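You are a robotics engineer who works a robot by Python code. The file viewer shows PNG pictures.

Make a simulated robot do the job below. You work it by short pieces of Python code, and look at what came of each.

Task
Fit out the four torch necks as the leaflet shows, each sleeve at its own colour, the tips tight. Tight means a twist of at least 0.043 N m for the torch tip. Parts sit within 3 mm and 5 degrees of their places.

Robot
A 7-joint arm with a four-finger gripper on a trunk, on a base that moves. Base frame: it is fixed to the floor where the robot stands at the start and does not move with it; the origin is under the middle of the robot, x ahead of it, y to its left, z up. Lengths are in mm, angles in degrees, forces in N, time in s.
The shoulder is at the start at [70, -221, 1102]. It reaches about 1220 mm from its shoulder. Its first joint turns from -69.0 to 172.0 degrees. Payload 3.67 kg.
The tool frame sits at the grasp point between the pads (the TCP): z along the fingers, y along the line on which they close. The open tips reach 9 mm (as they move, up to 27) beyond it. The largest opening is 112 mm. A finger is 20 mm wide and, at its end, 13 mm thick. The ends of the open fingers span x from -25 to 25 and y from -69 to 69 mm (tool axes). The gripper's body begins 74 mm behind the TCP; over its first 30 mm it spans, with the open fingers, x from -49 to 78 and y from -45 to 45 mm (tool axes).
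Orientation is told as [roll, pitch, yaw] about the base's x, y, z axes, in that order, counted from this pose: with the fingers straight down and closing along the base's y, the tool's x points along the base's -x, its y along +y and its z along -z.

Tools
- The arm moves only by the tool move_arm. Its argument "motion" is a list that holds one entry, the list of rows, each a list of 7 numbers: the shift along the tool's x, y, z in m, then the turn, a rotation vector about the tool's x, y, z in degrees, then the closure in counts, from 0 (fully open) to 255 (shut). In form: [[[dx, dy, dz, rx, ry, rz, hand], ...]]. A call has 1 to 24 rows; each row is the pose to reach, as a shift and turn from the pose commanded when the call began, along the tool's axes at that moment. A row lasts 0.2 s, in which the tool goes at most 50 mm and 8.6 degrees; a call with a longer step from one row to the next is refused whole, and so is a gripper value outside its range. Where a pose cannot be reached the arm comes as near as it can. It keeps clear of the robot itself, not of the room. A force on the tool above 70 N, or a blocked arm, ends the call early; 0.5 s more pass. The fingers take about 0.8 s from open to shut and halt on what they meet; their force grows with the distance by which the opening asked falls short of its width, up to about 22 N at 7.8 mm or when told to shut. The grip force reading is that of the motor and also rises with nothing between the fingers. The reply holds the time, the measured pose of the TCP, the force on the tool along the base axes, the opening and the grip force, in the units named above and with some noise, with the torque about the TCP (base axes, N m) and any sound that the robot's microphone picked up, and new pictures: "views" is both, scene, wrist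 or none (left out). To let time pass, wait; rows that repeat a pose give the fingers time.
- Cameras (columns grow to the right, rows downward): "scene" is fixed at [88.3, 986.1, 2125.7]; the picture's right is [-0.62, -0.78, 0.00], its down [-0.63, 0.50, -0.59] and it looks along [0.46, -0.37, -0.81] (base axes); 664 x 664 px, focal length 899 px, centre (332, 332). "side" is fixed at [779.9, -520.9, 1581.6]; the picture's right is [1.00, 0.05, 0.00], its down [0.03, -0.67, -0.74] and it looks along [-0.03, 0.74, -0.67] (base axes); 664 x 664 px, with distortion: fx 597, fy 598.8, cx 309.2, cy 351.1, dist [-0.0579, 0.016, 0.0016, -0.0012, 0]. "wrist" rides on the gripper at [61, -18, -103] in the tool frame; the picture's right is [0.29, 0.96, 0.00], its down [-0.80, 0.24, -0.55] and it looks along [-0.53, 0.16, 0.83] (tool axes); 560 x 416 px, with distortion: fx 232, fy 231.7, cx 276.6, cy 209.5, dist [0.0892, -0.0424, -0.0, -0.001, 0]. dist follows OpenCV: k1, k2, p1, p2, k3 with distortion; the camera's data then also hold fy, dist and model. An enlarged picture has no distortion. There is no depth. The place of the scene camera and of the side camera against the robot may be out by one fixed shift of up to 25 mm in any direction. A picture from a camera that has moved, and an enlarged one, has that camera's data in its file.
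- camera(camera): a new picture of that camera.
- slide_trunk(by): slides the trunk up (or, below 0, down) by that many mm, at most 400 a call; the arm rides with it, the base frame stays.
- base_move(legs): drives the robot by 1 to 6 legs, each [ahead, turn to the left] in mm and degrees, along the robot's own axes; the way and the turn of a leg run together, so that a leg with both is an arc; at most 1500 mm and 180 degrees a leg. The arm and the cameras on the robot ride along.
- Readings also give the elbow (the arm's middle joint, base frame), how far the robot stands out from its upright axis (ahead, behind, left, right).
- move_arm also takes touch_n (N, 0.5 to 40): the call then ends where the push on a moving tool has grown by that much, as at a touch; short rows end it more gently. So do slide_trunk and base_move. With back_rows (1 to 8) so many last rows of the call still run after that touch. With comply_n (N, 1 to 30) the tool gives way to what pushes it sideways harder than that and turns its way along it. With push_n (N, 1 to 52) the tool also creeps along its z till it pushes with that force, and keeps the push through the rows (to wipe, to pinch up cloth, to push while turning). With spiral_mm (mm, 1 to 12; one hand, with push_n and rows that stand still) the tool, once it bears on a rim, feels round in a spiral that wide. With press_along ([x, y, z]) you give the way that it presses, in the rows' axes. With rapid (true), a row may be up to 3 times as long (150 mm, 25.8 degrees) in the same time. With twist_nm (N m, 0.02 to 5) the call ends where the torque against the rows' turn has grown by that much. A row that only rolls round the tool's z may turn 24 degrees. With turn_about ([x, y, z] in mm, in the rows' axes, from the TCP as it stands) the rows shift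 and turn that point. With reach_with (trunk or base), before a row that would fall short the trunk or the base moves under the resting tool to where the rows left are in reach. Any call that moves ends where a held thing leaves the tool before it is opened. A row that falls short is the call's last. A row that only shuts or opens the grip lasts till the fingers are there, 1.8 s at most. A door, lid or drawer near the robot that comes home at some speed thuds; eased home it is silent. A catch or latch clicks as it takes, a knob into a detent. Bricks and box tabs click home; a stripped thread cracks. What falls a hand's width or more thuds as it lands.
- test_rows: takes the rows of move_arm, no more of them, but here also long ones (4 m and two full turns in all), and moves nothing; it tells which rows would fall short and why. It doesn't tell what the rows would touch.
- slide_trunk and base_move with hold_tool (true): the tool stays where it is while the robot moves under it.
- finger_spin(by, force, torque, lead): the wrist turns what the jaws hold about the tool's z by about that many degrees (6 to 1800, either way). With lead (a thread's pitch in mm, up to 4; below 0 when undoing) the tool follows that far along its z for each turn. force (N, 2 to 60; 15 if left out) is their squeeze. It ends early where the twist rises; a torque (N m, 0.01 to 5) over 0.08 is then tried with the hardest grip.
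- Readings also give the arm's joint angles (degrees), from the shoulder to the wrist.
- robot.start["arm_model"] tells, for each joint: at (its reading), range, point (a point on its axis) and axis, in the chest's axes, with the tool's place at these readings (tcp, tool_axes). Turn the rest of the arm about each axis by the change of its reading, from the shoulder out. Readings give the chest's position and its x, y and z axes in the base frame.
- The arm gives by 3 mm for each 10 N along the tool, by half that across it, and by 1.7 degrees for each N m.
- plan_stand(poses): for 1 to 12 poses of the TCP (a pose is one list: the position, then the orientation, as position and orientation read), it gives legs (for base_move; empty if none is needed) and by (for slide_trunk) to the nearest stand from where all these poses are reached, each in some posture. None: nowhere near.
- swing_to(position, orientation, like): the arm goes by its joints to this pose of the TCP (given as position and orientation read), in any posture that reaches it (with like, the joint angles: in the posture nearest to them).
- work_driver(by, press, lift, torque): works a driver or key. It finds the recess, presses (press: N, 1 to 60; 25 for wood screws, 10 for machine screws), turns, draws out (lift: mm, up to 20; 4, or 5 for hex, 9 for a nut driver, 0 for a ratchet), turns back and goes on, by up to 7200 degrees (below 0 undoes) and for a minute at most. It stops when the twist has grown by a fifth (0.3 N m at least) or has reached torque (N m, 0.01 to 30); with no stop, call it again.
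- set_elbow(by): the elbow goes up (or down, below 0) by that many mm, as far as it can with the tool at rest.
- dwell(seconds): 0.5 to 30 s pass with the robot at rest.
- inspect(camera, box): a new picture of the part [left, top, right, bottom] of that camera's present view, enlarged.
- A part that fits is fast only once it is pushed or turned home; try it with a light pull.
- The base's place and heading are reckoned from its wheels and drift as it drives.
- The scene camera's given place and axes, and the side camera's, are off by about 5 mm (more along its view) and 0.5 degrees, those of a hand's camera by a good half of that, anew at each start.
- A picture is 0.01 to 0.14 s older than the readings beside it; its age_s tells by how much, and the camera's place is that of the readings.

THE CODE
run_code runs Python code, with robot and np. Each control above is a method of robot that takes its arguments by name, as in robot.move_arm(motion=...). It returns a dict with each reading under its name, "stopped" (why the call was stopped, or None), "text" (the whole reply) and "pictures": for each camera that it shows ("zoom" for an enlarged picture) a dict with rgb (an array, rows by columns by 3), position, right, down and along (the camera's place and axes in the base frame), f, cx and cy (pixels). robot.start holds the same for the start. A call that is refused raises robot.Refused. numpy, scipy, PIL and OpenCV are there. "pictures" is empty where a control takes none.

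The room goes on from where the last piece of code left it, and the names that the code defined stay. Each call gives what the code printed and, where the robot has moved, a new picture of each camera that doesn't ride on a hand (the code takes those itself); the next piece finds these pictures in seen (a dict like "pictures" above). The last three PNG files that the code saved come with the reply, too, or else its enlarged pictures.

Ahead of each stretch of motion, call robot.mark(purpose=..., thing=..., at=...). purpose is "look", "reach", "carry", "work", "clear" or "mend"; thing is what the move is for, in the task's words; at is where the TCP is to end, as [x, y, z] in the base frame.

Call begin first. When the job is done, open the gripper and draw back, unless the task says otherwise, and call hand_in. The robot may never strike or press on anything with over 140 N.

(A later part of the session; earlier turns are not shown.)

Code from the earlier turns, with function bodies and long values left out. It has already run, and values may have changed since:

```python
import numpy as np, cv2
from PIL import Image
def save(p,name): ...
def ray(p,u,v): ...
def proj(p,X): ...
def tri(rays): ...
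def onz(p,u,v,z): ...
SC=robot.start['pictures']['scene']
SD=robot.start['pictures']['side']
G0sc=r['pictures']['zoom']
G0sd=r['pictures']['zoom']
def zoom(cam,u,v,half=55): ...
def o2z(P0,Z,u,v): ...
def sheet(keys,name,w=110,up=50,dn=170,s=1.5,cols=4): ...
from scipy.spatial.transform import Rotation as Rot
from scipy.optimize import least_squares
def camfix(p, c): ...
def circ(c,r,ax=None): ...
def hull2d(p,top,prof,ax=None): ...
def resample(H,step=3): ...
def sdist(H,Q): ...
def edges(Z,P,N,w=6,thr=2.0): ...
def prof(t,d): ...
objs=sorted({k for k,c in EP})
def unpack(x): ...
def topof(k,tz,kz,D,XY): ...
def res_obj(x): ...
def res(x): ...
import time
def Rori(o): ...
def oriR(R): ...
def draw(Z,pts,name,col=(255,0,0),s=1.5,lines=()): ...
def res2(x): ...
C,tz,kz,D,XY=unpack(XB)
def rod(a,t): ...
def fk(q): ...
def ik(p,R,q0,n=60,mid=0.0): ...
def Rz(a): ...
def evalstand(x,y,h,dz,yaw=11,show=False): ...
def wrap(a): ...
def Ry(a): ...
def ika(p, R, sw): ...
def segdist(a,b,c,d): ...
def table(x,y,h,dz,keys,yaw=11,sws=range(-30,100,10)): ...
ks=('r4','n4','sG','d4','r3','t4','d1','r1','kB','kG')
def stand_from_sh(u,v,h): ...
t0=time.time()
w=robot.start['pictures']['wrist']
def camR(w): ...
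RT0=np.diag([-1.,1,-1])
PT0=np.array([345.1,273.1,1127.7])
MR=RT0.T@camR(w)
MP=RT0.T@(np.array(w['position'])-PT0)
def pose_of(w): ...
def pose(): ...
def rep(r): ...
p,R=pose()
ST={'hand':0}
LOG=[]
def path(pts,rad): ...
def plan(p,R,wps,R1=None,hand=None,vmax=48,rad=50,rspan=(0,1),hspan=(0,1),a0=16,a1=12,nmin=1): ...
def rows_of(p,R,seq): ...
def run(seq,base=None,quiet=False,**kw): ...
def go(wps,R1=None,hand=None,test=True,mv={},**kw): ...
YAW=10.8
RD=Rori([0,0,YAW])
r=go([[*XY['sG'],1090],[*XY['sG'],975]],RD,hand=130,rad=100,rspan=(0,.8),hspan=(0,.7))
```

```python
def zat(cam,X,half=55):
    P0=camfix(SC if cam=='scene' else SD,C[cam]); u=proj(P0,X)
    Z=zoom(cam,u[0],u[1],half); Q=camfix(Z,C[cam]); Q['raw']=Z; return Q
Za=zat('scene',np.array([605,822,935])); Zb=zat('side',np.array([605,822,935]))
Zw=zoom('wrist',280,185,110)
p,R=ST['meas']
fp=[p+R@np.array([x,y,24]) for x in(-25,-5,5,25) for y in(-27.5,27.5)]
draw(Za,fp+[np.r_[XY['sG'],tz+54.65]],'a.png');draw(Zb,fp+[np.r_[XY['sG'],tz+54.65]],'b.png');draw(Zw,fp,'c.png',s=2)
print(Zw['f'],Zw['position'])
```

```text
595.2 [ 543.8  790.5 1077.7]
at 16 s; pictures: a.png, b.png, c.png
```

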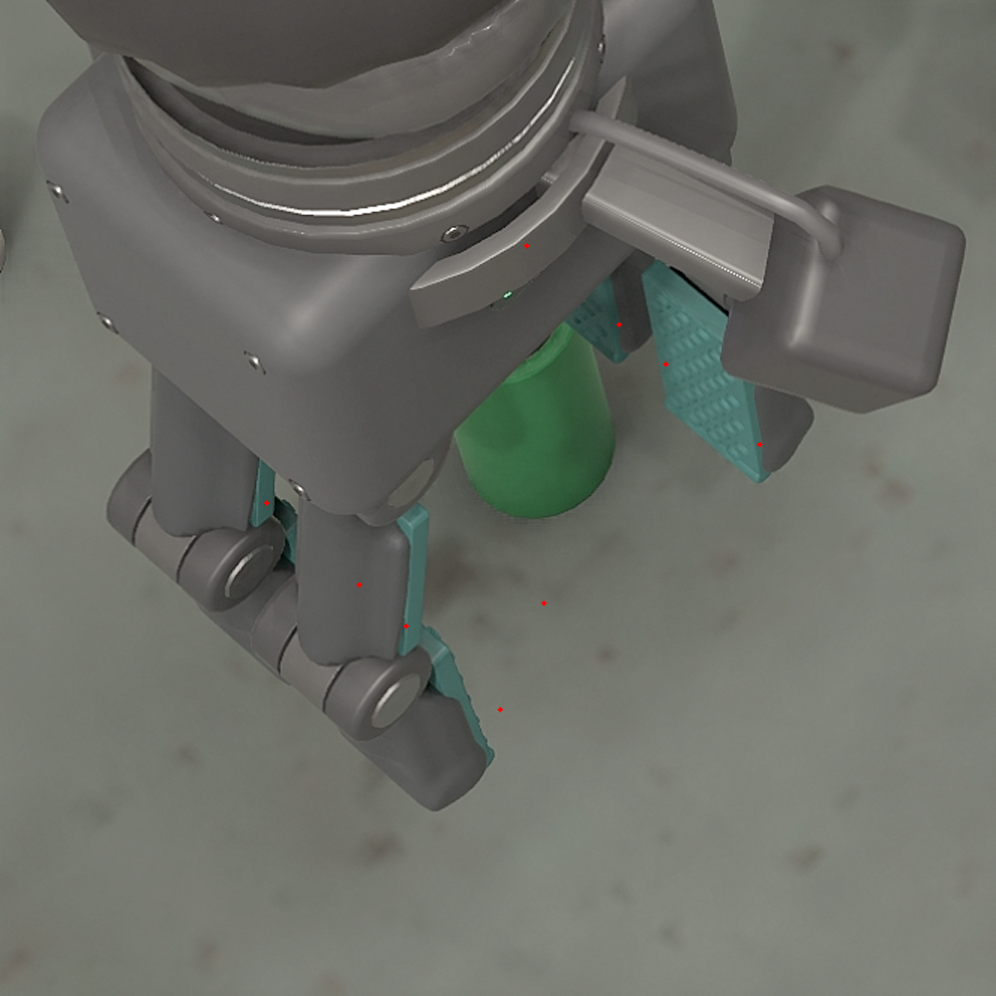

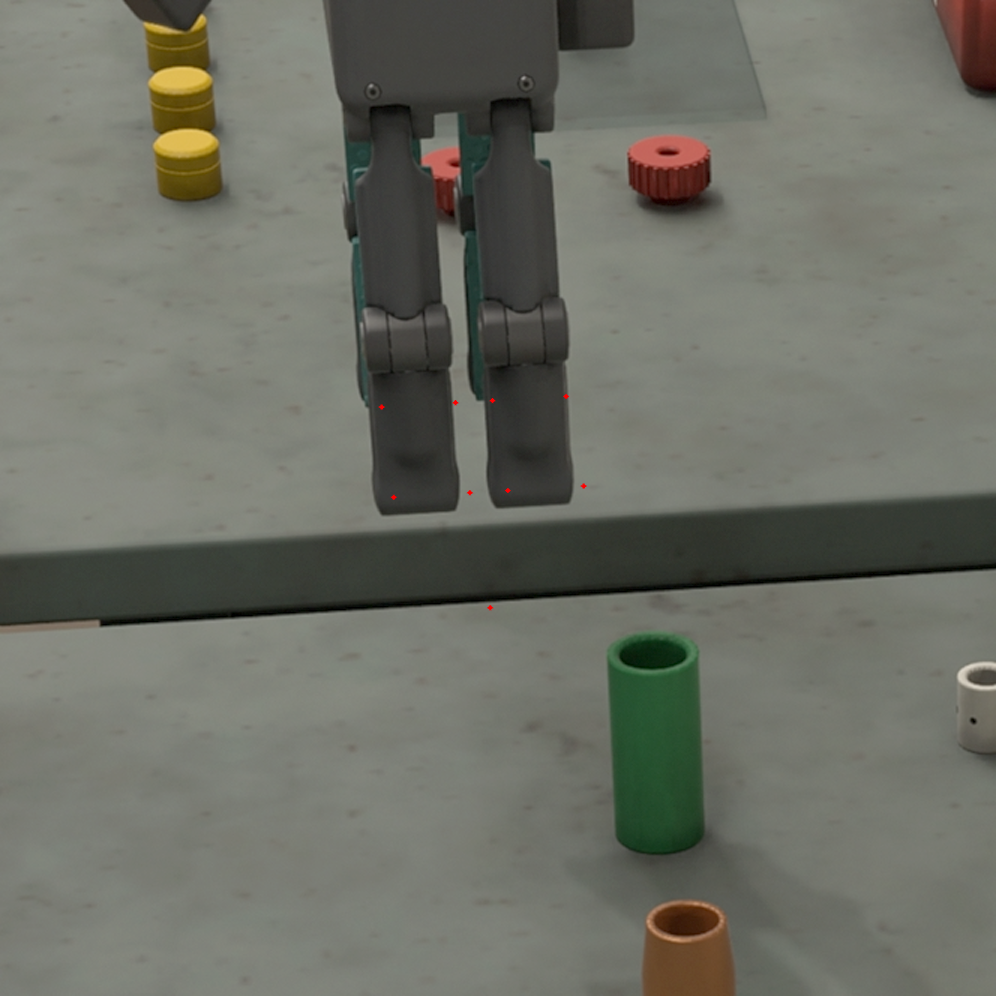

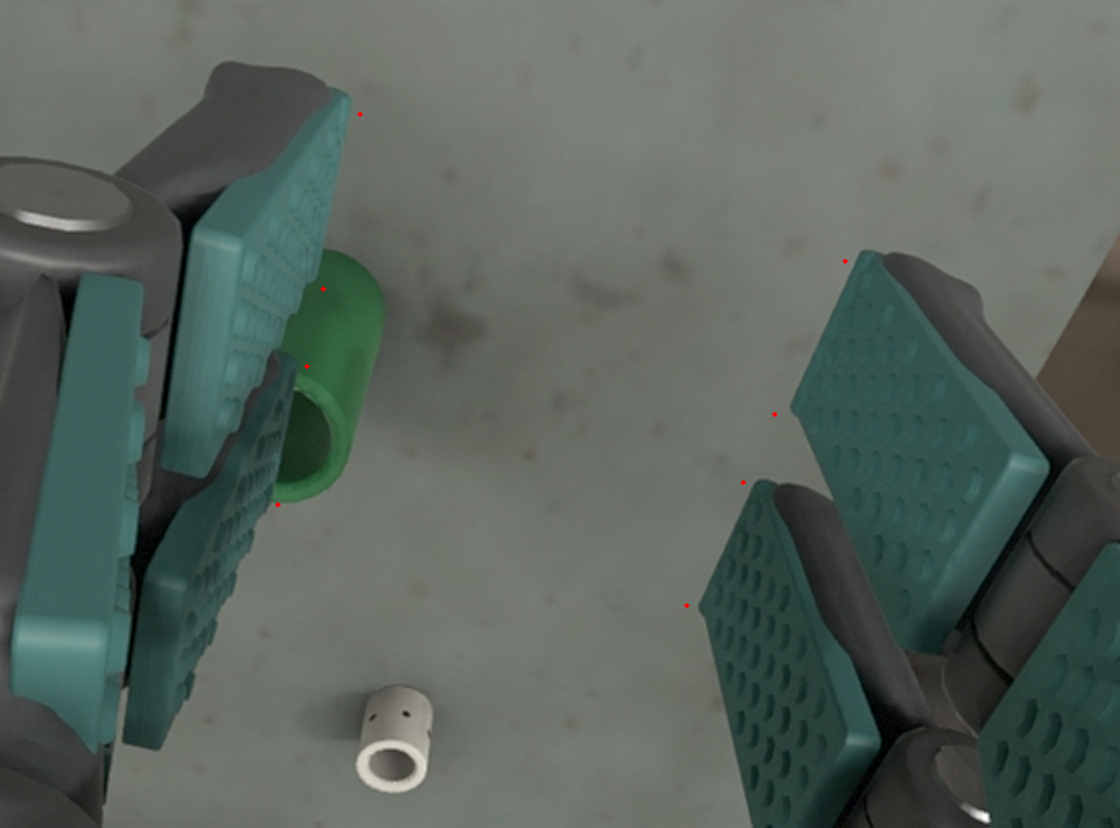

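```python
print(r['pictures']['wrist']['position'],Zw['position'],r['pictures']['wrist']['along'].tolist(),Zw['along'].tolist())
def fitobj(t,Zs,top,ws=(10,6,3,2),freez=False,pr=None,mask=None,tilt=False):
    pr=pr or prof(t,D[t]); x=np.r_[np.array(top,float),0,0]; z0=top[2]
    def H(Z,x):
        ax=np.array([x[3]/100,x[4]/100,1]); return hull2d(Z,x[:3],pr,ax/np.linalg.norm(ax))
    for w in ws:
        Qs=[]; n=[]
        for i,Z in enumerate(Zs):
            P,N=resample(H(Z,x)); ok=(P[:,0]>3)&(P[:,1]>3)&(P[:,0]<Z['rgb'].shape[1]-3)&(P[:,1]<Z['rgb'].shape[0]-3)
            if mask and mask[i]: ok&=mask[i](P)
            Qs.append(edges(Z,P[ok],N[ok],w)); n.append(len(P))
        f=lambda x:np.r_[np.concatenate([sdist(H(Z,x),Q) for Z,Q in zip(Zs,Qs)]),(x[2]-z0)*(0.05 if freez else 100),x[3:]*(.05 if tilt else 100)]
        x=least_squares(f,x,loss='cauchy',f_scale=max(w/6,.4)).x if freez and tilt else least_squares(lambda x:np.r_[np.concatenate([(lambda e,s=max(w/6,.4):np.sign(e)*s*np.sqrt(np.log1p((e/s)**2)))(sdist(H(Z,x),Q)) for Z,Q in zip(Zs,Qs)]),(x[2]-z0)*(0.05 if freez else 100),x[3:]*(.05 if tilt else 100)],x).x
    es=[sdist(H(Z,x),Q) for Z,Q in zip(Zs,Qs)]
    info=[round(float((abs(e)<1).sum()/m),2) for e,m in zip(es,n)]
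    return x,info,[Q[abs(e)<1] for Q,e in zip(Qs,es)],[H(Z,x) for Z in Zs]
def topz(k): return kz if k[0]=='k' else tz+D[k[0]][1]
g=onz(Zb,653/1.5,652/1.5,topz('sG')); x,info,_,_=fitobj('s',[Zb],g); print('sG',x,info,x[:2]-XY['sG']); XY['sG']=x[:2]
for k in objs:
    X=np.r_[XY[k],topz(k)]; Z=zat('side',X-[0,0,15]); x,info,_,_=fitobj(k[0],[Z],X,ws=(4,2)); print(k,x[:2]-XY[k],info)
```

```text
[ 543.7  790.5 1077.6] [ 543.8  790.5 1077.7] [0.4921, 0.256, -0.832] [0.4921, 0.2563, -0.8319]
sG [646.47 798.57 903.16  -0.    -0.  ] [0.91] [ 46.6  -23.13]
d1 [-0.11  0.16] [0.76]
d2 [-0.29  0.41] [0.73]
d3 [-0.06 -0.33] [0.81]
d4 [-0.22 -0.09] [0.86]
kB [ 0.04 -0.52] [0.93]
kG [-0.04 -0.43] [0.81]
kR [ 0.05 -0.55] [0.87]
kY [ 0.02 -0.47] [0.82]
n1 [ 0.05 -0.18] [0.89]
n2 [-0.02 -0.09] [0.86]
n3 [-0.13  0.01] [0.89]
n4 [0.15 0.49] [0.66]
r1 [ 0.04 -0.16] [1.0]
r2 [-0.1  -0.03] [0.96]
r3 [-0.02 -0.11] [0.97]
r4 [-0.01  0.21] [0.87]
sB [-0.08 -0.1 ] [0.99]
sG [-0.14  0.26] [0.92]
sR [-0.17 -0.01] [0.95]
sY [-0.05 -0.21] [0.93]
at 16 s; pictures: 104_zoom.png, 105_zoom.png, 106_zoom.png
```

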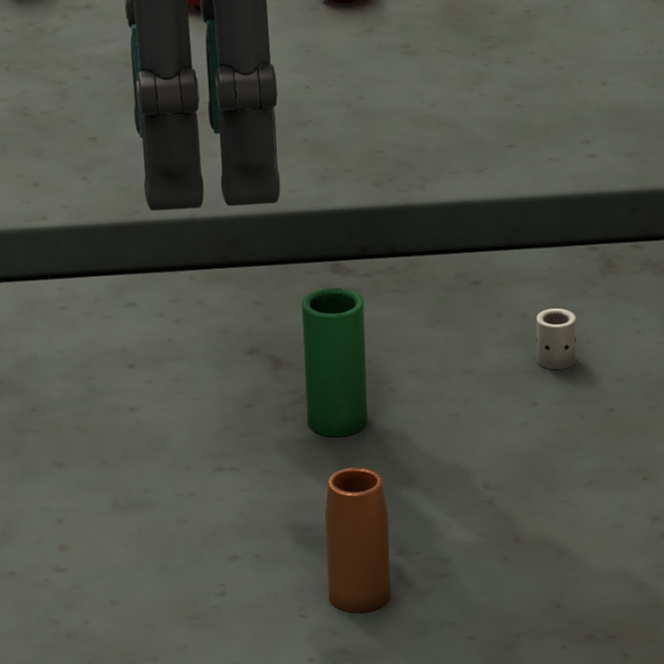

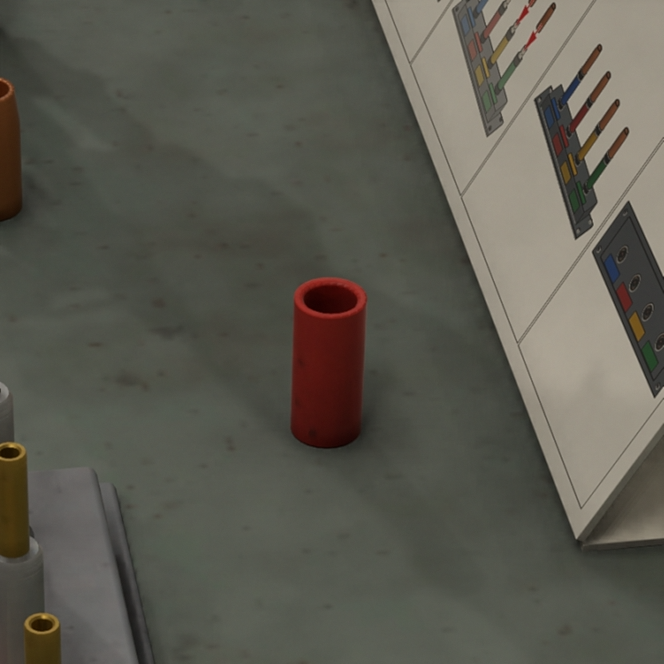

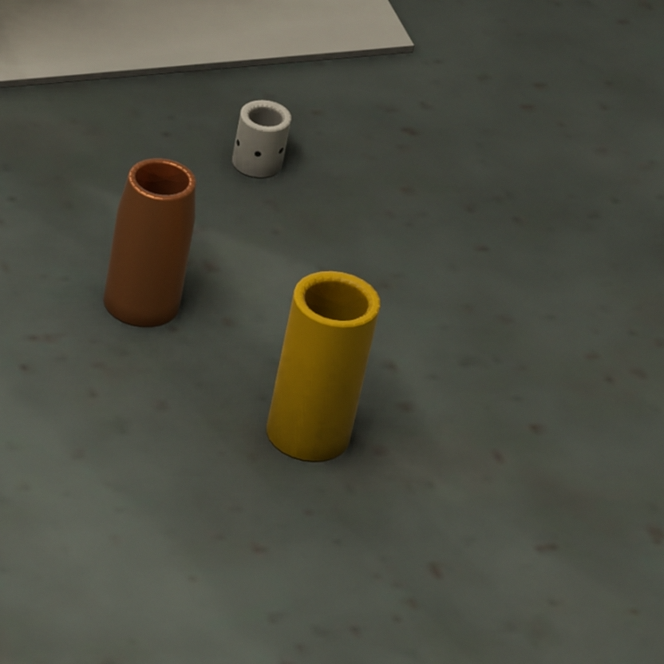

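```python
CAL={'T':np.zeros(6),'W':np.zeros(6)}
PV=np.array([720.,280,980])
def r2w(p,R,T=None):
    T=CAL['T'] if T is None else T; Q=Rot.from_rotvec(T[3:],degrees=True).as_matrix()
    return Q@(p-PV)+PV+T[:3],Q@R
def w2r(p,R=None):
    T=CAL['T']; Q=Rot.from_rotvec(T[3:],degrees=True).as_matrix()
    return (Q.T@(np.asarray(p,float)-PV-T[:3])+PV) if R is None else (Q.T@(np.asarray(p,float)-PV-T[:3])+PV,Q.T@R)
def wcam(Z,T=None,W=None,toolframe=False):
    W=CAL['W'] if W is None else W
    p,R=(np.zeros(3),np.eye(3)) if toolframe else r2w(*pose_of(Z),T)
    A=R@Rot.from_rotvec(W[3:],degrees=True).as_matrix()@MR
    q=dict(Z); q['position']=p+R@(MP+W[:3]); q['right'],q['down'],q['along']=A.T; q['raw']=Z; return q
Wfull=robot.camera(camera='wrist')['pictures']['wrist']
def wz(X,half=50):
    u=proj(wcam(Wfull),X); return zoom('wrist',u[0],u[1],half)
ims=[];WZ={}
for k in ('sG','d2','n1','n4'):
    X=np.r_[XY[k],topz(k)]; Z=wz(X-[0,0,15],60); WZ[k]=Z; Q=wcam(Z)
    ims.append(draw(Q,[X],None,s=1,lines=[hull2d(Q,X,prof(k[0],D[k[0]]))]))
Image.fromarray(np.vstack([np.hstack([i[:410] for i in ims[:2]]),np.hstack([i[:410] for i in ims[2:]])])).save('a.png')
W00=robot.start['pictures']['wrist']
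draw(wcam(W00,toolframe=True),[np.array([x,y,9.]) for x in(-25,-5,5,25) for y in(-56,56)],'b.png',s=2.5)
```

```text
at 16 s; pictures: a.png, b.png
```

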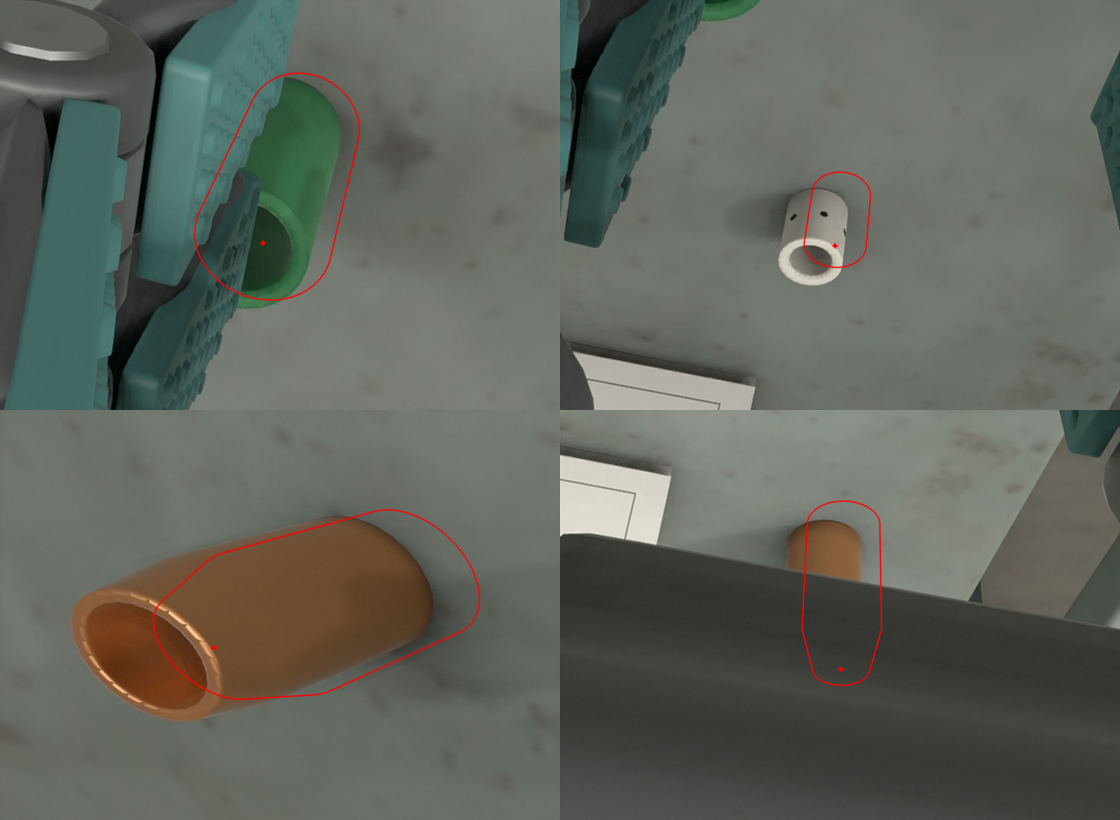

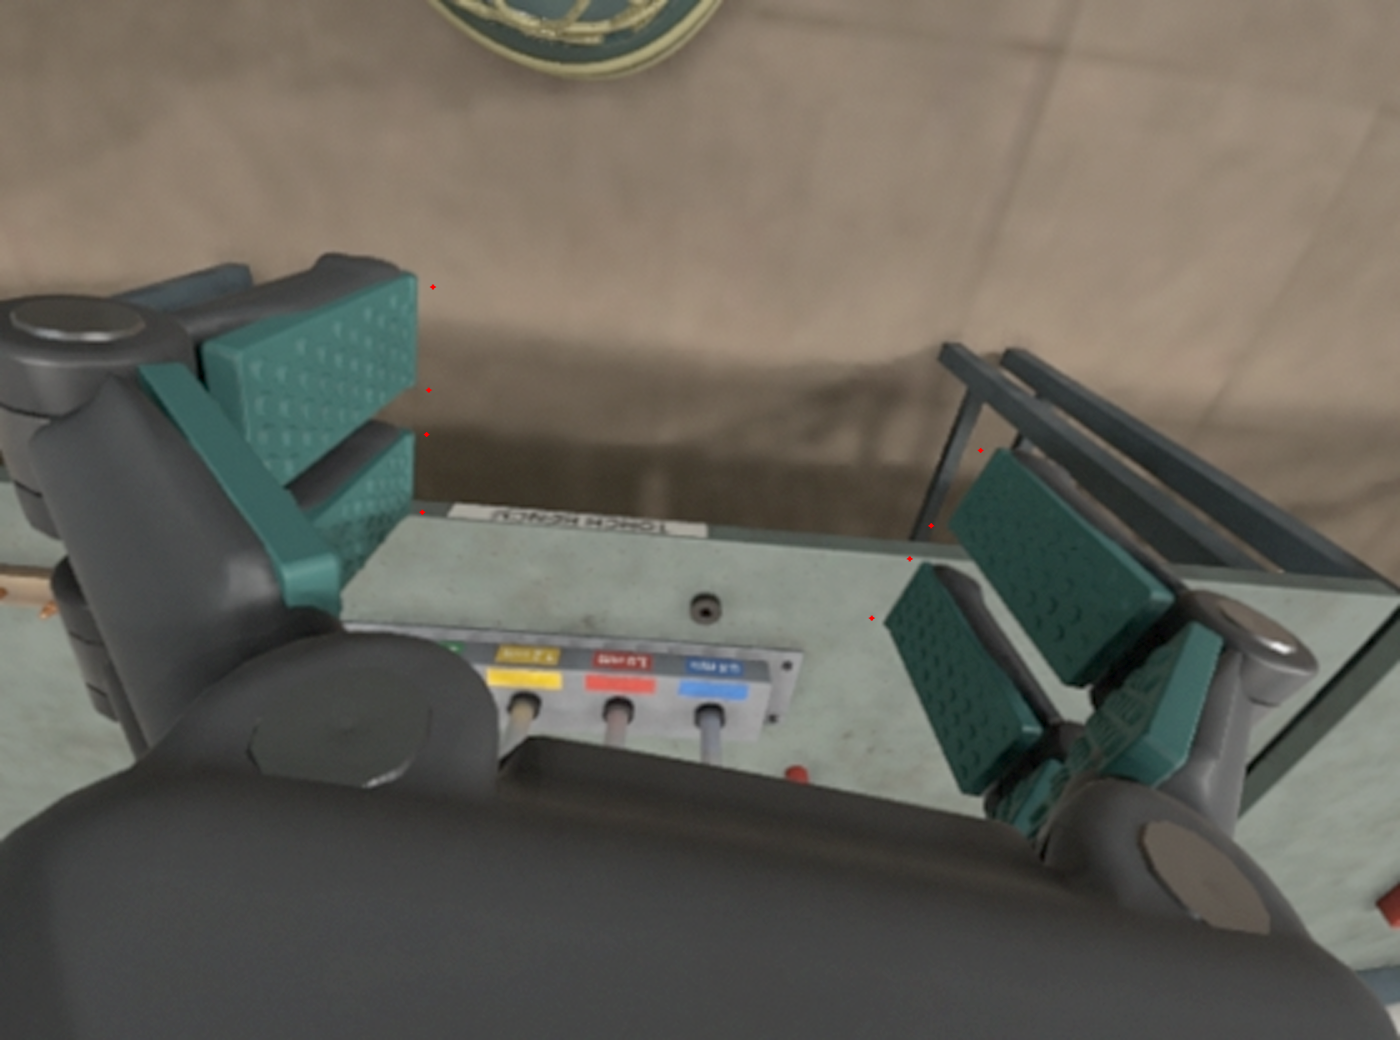

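```python
WOBS=[]  # (raw zoom, top(world), prof, edge points)
for k,uv in (('d2',(811-560,260)),('n1',(146,654-410))):
    Q=wcam(WZ[k]); g=onz(Q,*uv,topz(k)); x,info,Qs,H=fitobj(k[0],[Q],g,ws=(14,10,6,3,2),freez=True); print(k,x,info)
    WOBS.append((WZ[k],np.r_[XY[k],topz(k)],prof(k[0],D[k[0]]),Qs[0][::3]))
P1=pose_of(Zw); PS=(PT0,RT0)
# point observations: (kind, picture, pose, uv, feature, sigma)
def feat(name,g):
    t=name[0]
    if t=='pad': return np.array([name[2],name[3]*g['pad'][name[1]][0],g['pad'][name[1]][1]])
    if t=='sb': return np.array([name[1]*g['s'][0],name[2]*g['s'][1],g['s'][2]])
    if t=='st': return np.array([name[1]*g['s'][3],name[2]*g['s'][4],g['s'][5]])
POBS=[]
for uv,x,s_ in (((417,277),25,-1),((415,384),5,-1),((413,432),-5,-1),((413,502),-25,-1),((998,449),25,1),((950,525),5,1),((926,565),-5,1),((885,623),-25,1)):
    POBS.append(('w',W00,None,np.array(uv)/2.5,('pad',0,x,s_),.7))
for uv,x,s_ in (((352,96),25,-1),((298,364),-5,-1),((860,251),25,1),((791,408),5,1),((757,481),-5,1),((698,608),-25,1)):
    POBS.append(('w',Zw,None,np.array(uv)/2,('pad',1,x,s_),1.2))
sd0=camfix(G0sd,C['side']); sc0=camfix(G0sc,C['scene'])
for uv,x in (((381,586),25),((489,588),5),((541,590),-5),((650,592),-25)): POBS.append(('0',sd0,PS,np.array(uv)/1.5,('pad',0,x,1),2))
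for uv,f in (((4,327),('sb',1,-1)),((236,328),('sb',-1,-1)),((148,66),('st',-1,-1))): POBS.append(('0',sd0,PS,np.array(uv)/1.5,f,1))
for uv,f in (((687,265),('sb',-1,1)),((911,448),('sb',1,1)),((773,80),('st',-1,1))): POBS.append(('0',sc0,PS,np.array(uv)/1.5,f,1))
for uv,f in (((107,322),('sb',-1,1)),((298,489),('sb',1,1)),((56,191),('st',-1,1)),((253,362),('st',1,1))): POBS.append(('f',Za,P1,np.array(uv)/1.5,f,1))
for uv,x,s_ in (((762,482),25,-1),((668,407),5,-1),((622,361),-5,-1),((494,760),25,1)): POBS.append(('f',Za,P1,np.array(uv)/1.5,('pad',1,x,s_),2))
for uv,f in (((372,91),('sb',1,-1)),((526,83),('sb',-1,-1)),((366,405),('pad',1,25,1)),((480,399),('pad',1,-5,1))): POBS.append(('f',Zb,P1,np.array(uv)/1.5,f,1 if f[0]=='sb' else 2))
def gof(x): return {'s':x[18:24],'pad':[x[24:26],x[26:28]]}
def cres(x,split=False):
    T,W,Ts=x[:6],x[6:12],x[12:18]; g=gof(x); a=[]
    for kind,Z,P,uv,f,sg in POBS:
        X=feat(f,g)
        if kind=='w': u=proj(wcam(Z,T,W,True),X)
        else:
            p,R=r2w(*P,T if kind=='f' else Ts); u=proj(Z,p+R@X)
        a.append((u-uv)/sg)
    b=[sdist(hull2d(wcam(Z,T,W),top,pr),Q)/2 for Z,top,pr,Q in WOBS]
    pri=np.r_[T[:3]/15,T[3:5]/.3,T[5]/1,W[:3]/4,W[3:]/.4,Ts[:3]/3,(Ts[3:5]-T[3:5])/.05,Ts[5]/.3,(Ts[2]-T[2]+np.radians(T[4])*0)/1.5,(g['pad'][0]-[56,9])/.7,(g['pad'][1]-[27.5,24])/[1,3]]
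    if split: return a,b,pri
    return np.r_[np.concatenate(a),np.concatenate(b),pri]
xc=np.r_[np.zeros(18),20,40,-80,20,40,-110,56,9,27.5,24]
s=least_squares(cres,xc,x_scale='jac'); xc=s.x
print('T',xc[:6],'W',xc[6:12],'Ts',xc[12:18],gof(xc)); a,b,pri=cres(xc,True); print(np.array(a).T,[np.std(i) for i in b],pri)
print(np.sqrt(np.diag(np.linalg.inv(s.jac.T@s.jac))))
```

```text
d2 [736.17 850.72 876.48  -0.     0.  ] [0.79]
n1 [669.17 658.74 904.36  -0.    -0.  ] [0.79]
T [-2.86  4.28 -2.91  0.18  0.05  0.22] W [-3.2   0.53  3.87  0.08  0.29  0.08] Ts [ 1.03  1.7  -2.63  0.2   0.05  0.28] {'s': array([  18.85,   41.31,  -87.89,   18.95,   41.62, -130.19]), 'pad': [array([56.89,  8.99]), array([28.06, 24.83])]}
[[ 0.31 -0.26 -0.02 -1.92  0.87 -1.8  -1.14 -0.69  0.37  0.47  1.75 -0.19  0.31  0.36  0.55  0.43  1.05  0.66 -2.19  1.24  0.15  0.6  -0.07 -0.26  0.51 -0.
   0.22 -0.07 -0.51 -0.68 -0.95  0.68  1.45  0.19 -0.1  -1.25]
 [-1.58 -0.28 -1.    5.6  -0.3   1.27 -1.88  0.04  0.08 -2.13  0.31  1.07  0.12  0.12  0.38  0.53  0.27  0.42 -1.63  1.1  -0.25  0.98 -0.84  0.09  0.34 -0.05
   0.09 -0.03  0.98 -0.75  1.34 -0.95  0.5   0.5   0.2   0.03]] [np.float64(0.1595329146941543), np.float64(0.25826236960133303)] [-0.19  0.29 -0.19  0.61  0.17  0.22 -0.8   0.13  0.97  0.21  0.73  0.19  0.34  0.57 -0.88  0.38  0.    0.92  0.19  1.27 -0.02  0.56  0.28]
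[0.94 0.26 1.14 0.09 0.08 0.1  0.29 0.41 0.74 0.13 0.13 0.11 0.36 1.27 0.87 0.1  0.08 0.17 0.09 0.26 0.76 0.12 0.31 0.78 0.2  0.66 0.13 0.73]
at 16 s; pictures: none, as the robot has not moved
```

```python
POBS.pop(3)
s=least_squares(cres,xc,x_scale='jac'); xc=s.x; CAL['T']=xc[:6].copy(); CAL['W']=xc[6:12].copy(); print(xc)
def cnt(w): return int(round(255*(1-w/111.8)))
def gow(wps,Rw=None,hand=None,resync=True,**kw):
    if resync: ST['cmd']=pose()
    R1=None if Rw is None else w2r(PV,Rw)[1]
    r=go([w2r(X) for X in wps],R1,hand,**kw)
    p,R=r2w(*pose()); ST['w']=(p,R); print('  world',p,oriR(R),'err',p-np.array(wps[-1]))
    return r
def mark(purpose,thing,X): robot.mark(purpose=purpose,thing=thing,at=[float(round(a,1)) for a in w2r(X)])
G=np.r_[XY['sG'],904.]
mark('reach','green sleeve',G)
r=gow([G+[0,0,50],G],RD,hand=cnt(44),rad=30,rspan=(0,.5),a0=12,a1=8)
def lookw(name='a.png',pts=(),lines=(),box=(280,185,110),s=1.6):
    Z=zoom('wrist',*box); Q=wcam(Z); draw(Q,list(pts),name,s=s,lines=[hull2d(Q,*l) for l in lines]); return Q
Q=lookw(lines=[(np.r_[XY['sG'],topz('sG')],prof('s',D['s']))])
```

```text
[  -2.35    4.35   -1.47    0.11   -0.      0.26   -3.36    0.4     4.42   -0.02    0.37    0.13    1.32    0.95   -1.85    0.12   -0.01    0.23   18.86
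   41.24  -87.36   18.95   41.51 -129.71   56.65    8.89   28.05   25.4 ]
{'t': 17.7, 'stopped': None, 'position': [649.4, 795.5, 904.9], 'orientation': [-0.3, 0.1, 10.7], 'force': [0.7, 0.0, -0.4], 'ft_torque': [0.03, -0.02, 0.0], 'grip_width': 44.8, 'finger_force': 0.0, 'joint angles': [93.7, 27.1, 56.4, 106.4, 83.8, 58.8, -76.4], 'elbow': [785.5, 409.3, 1381.7]}
  >> ["joints allow a turn about the tool's z of: [250.0, -90.0]"]
  cmd [651.18 794.41 904.52] campose [651.1  795.01 905.48] [-0.23  0.04 10.72]
  world [646.39 799.17 904.97] [-0.13  0.02 10.98] err [-0.08  0.6   0.97]
at 18 s; pictures: scene, side, a.png
```

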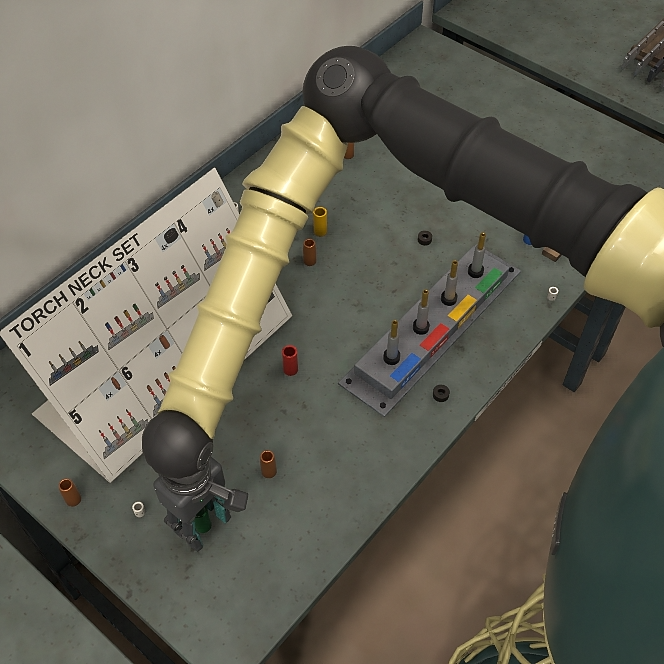

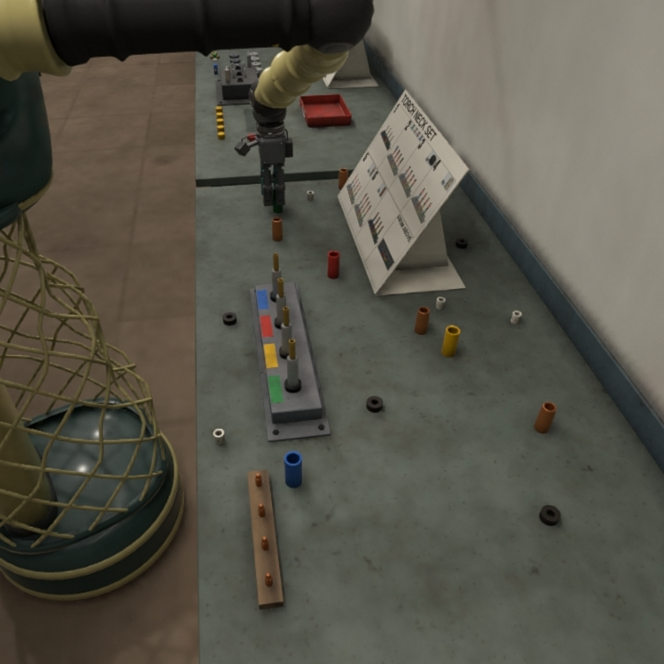

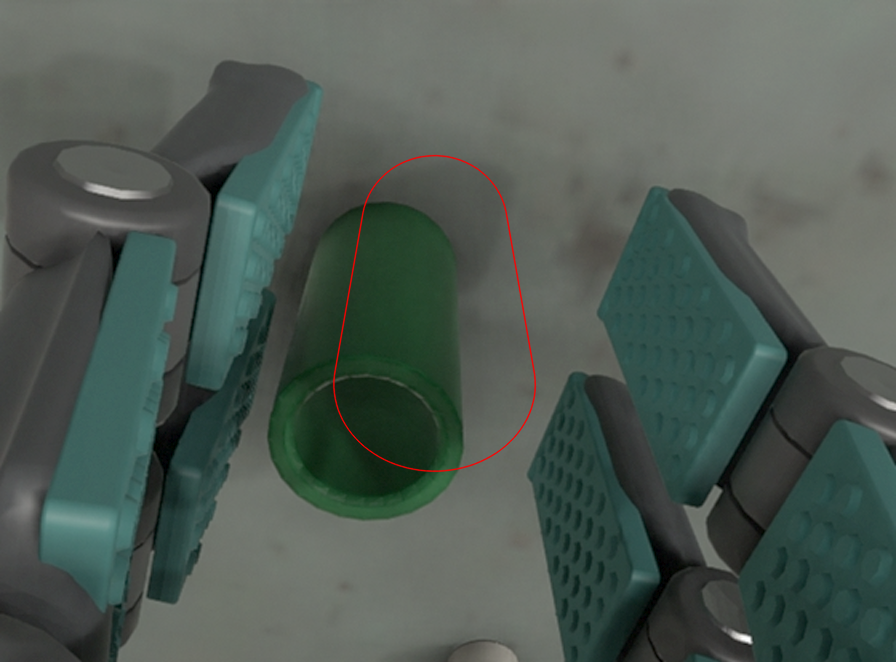

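```python
g=onz(Q,366/1.6,436/1.6,topz('sG')); x,info,_,_=fitobj('s',[Q],g); print(x,info,x[:2]-XY['sG'])
for i in range(2):
    Q=wcam(zoom('wrist',265,185,80)); x,info,Qs,_=fitobj('s',[Q],x[:3]); print(x,info)
x2,info,Qs,_=fitobj('s',[Q],x[:3],freez=True); print(x2,info)
Zb=zat('side',x[:3]); draw(Zb,[],'a.png',lines=[hull2d(Zb,x[:3],prof('s',D['s']))])
p,R=r2w(*pose()); print(R.T@(x[:3]-p))
```

```text
[657.74 794.49 903.16   0.     0.  ] [0.83] [11.27 -4.08]
[657.8  794.43 903.16   0.     0.  ] [0.54]
[657.8  794.45 903.16   0.     0.  ] [0.56]
[657.01 794.27 904.2    0.    -0.  ] [0.9]
[-10.31  -6.8    1.82]
at 18 s; pictures: a.png
```

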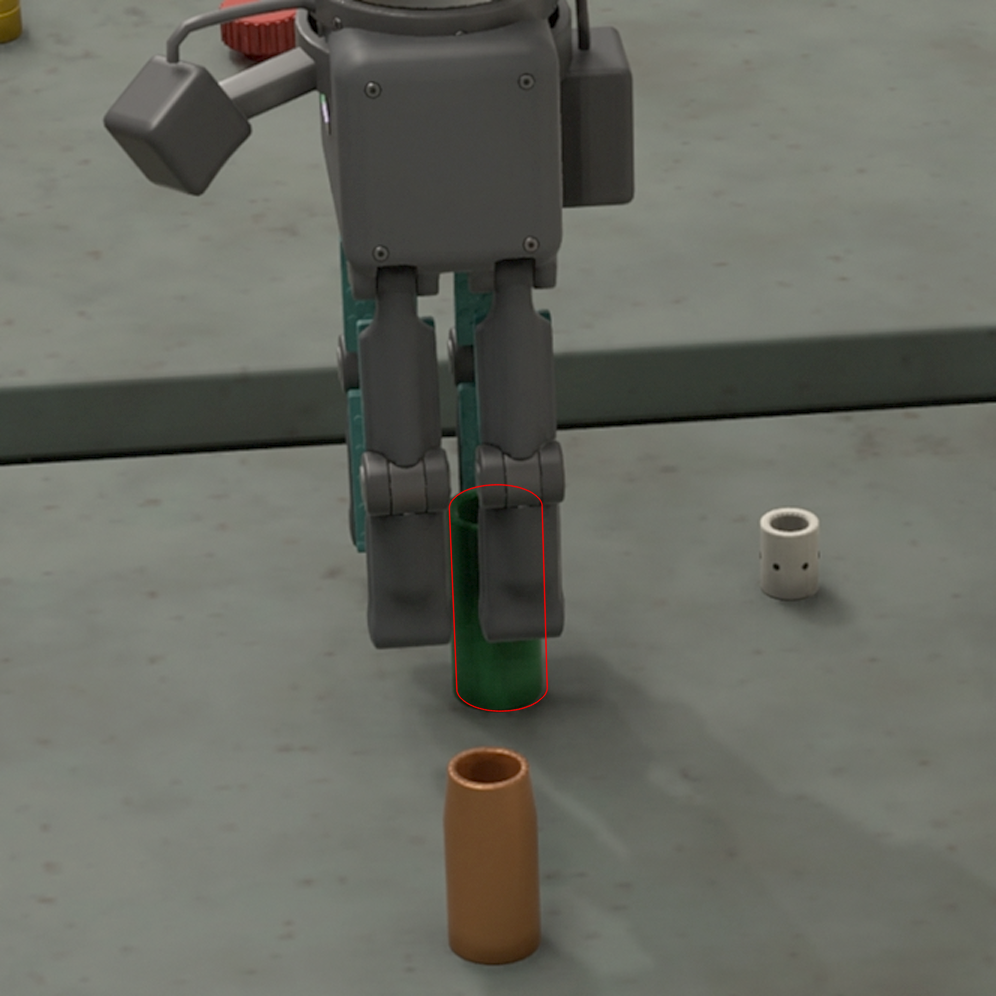

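```python
XY['sG']=np.array([657.0,794.3])
def grip(w=None,c=None,quiet=False):
    c=cnt(w) if c is None else c
    p,R=ST['cmd']; return run([(p,R,c)],quiet=quiet)
POBS_add=[(((372,89),('st',1,-1)),((526,81),('st',-1,-1)),((380,253),('sb',1,-1)),((531,244),('sb',-1,-1)))]
Pn=pose()
for uv,f in POBS_add[0]: POBS.append(('f',Zb,Pn,np.array(uv)/1.5,f,1))
G=np.r_[XY['sG'],904.]
mark('reach','green sleeve',G)
r=gow([G],RD,hand=cnt(36),a0=5,a1=4)
r=grip(13)
Q=lookw(lines=[(np.r_[XY['sG'],topz('sG')],prof('s',D['s']))])
```

```text
{'t': 19.0, 'stopped': None, 'position': [660.3, 790.1, 904.5], 'orientation': [-0.2, 0.2, 10.8], 'force': [-0.9, 0.0, 0.2], 'ft_torque': [-0.03, 0.01, -0.02], 'grip_width': 36.6, 'finger_force': 0.1, 'joint angles': [92.4, 28.3, 57.2, 105.7, 83.1, 59.2, -78.0], 'elbow': [786.9, 399.7, 1376.0]}
  >> ["joints allow a turn about the tool's z of: [250.0, -90.0]"]
  cmd [661.69 790.09 904.52] campose [660.51 790.19 904.56] [-0.32  0.22 10.71]
  world [655.82 794.39 904.04] [-0.22  0.2  10.98] err [-1.18  0.09  0.04]
{'t': 19.5, 'stopped': None, 'position': [659.9, 790.5, 904.3], 'orientation': [-0.2, 0.2, 10.4], 'force': [-0.4, 0.4, 0.9], 'ft_torque': [-0.01, 0.0, -0.01], 'grip_width': 22.7, 'finger_force': 17.7, 'joint angles': [92.4, 28.3, 57.2, 105.6, 83.1, 59.2, -77.4], 'elbow': [786.9, 399.7, 1376.0]}
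  >> ['mean force: [0.08, 0.0, 0.34]', "joints allow a turn about the tool's z of: [250.0, -90.0]"]
  cmd [661.69 790.09 904.52] campose [659.32 790.05 903.66] [-0.3   0.13 10.2 ]
at 20 s; pictures: scene, side, a.png
```

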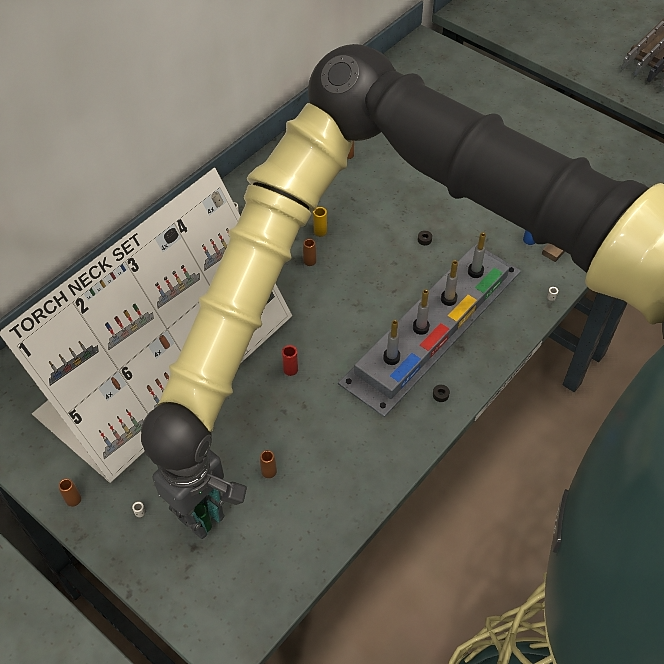

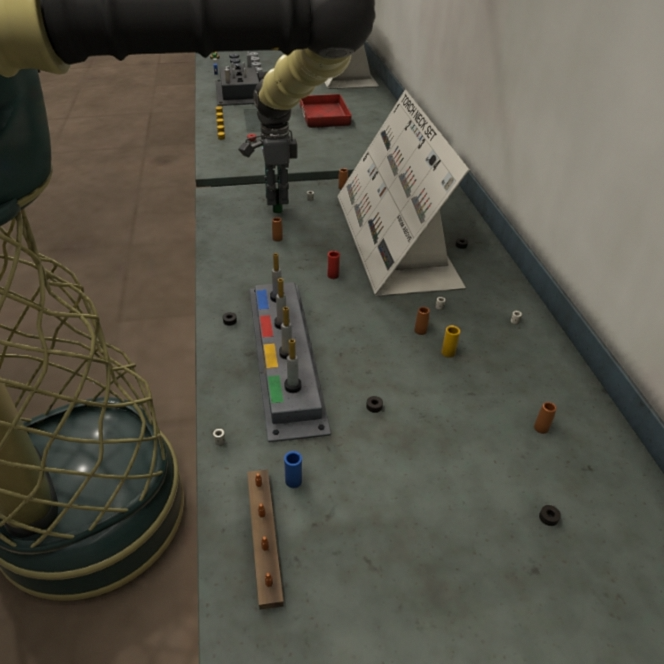

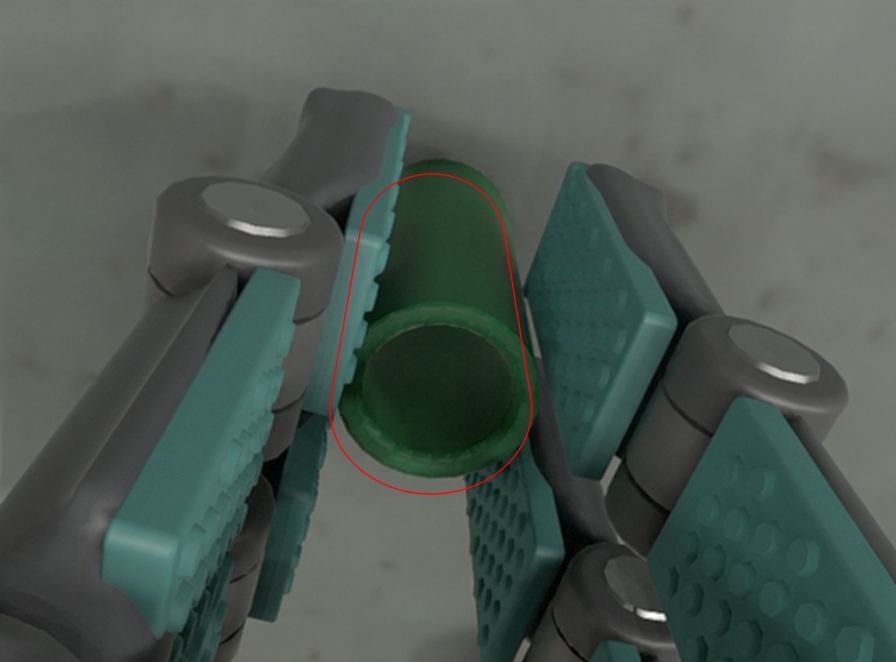

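```python
p,R=pose(); print(p,oriR(R))
K={k:np.r_[XY['k'+k],kz] for k in 'BRYG'}
H=K['G']+[0,0,56+9]
mark('carry','green sleeve',K['G']+[0,0,-32])
r=gow([[*XY['sG'],1075],[H[0],H[1],1080],H],RD,rad=[90,30])
Za=zat('scene',K['G']+[0,0,40]); Zb=zat('side',K['G']+[0,0,40])
p,R=ST['w']; top=p+R@[0,0,1]
L=[(top,prof('s',D['s'])),(K['G'],prof('k',D['k']))]
draw(Za,[],'a.png',lines=[hull2d(Za,*l) for l in L]);draw(Zb,[],'b.png',lines=[hull2d(Zb,*l) for l in L]); Q=lookw('c.png',lines=L)
```

```text
[659.32 790.05 903.66] [-0.3   0.13 10.2 ]
{'t': 24.6, 'stopped': None, 'position': [742.4, 152.9, 1046.9], 'orientation': [0.0, 0.0, 10.7], 'force': [-0.4, 0.9, -0.3], 'ft_torque': [-0.01, 0.03, -0.01], 'grip_width': 22.7, 'finger_force': 18.0, 'joint angles': [115.0, 116.7, 59.8, 127.7, 76.7, 90.8, -142.6], 'elbow': [394.4, -178.5, 1270.7]}
  >> ["joints allow a turn about the tool's z of: [320.0, -30.0]"]
  cmd [ 736.97  152.06 1048.36] campose [ 742.52  152.53 1046.93] [ 0.08  0.09 10.7 ]
  world [ 740.76  156.86 1045.23] [ 0.18  0.06 10.97] err [ 5.55  0.5  -1.42]
at 25 s; pictures: scene, side, a.png, b.png, c.png
```

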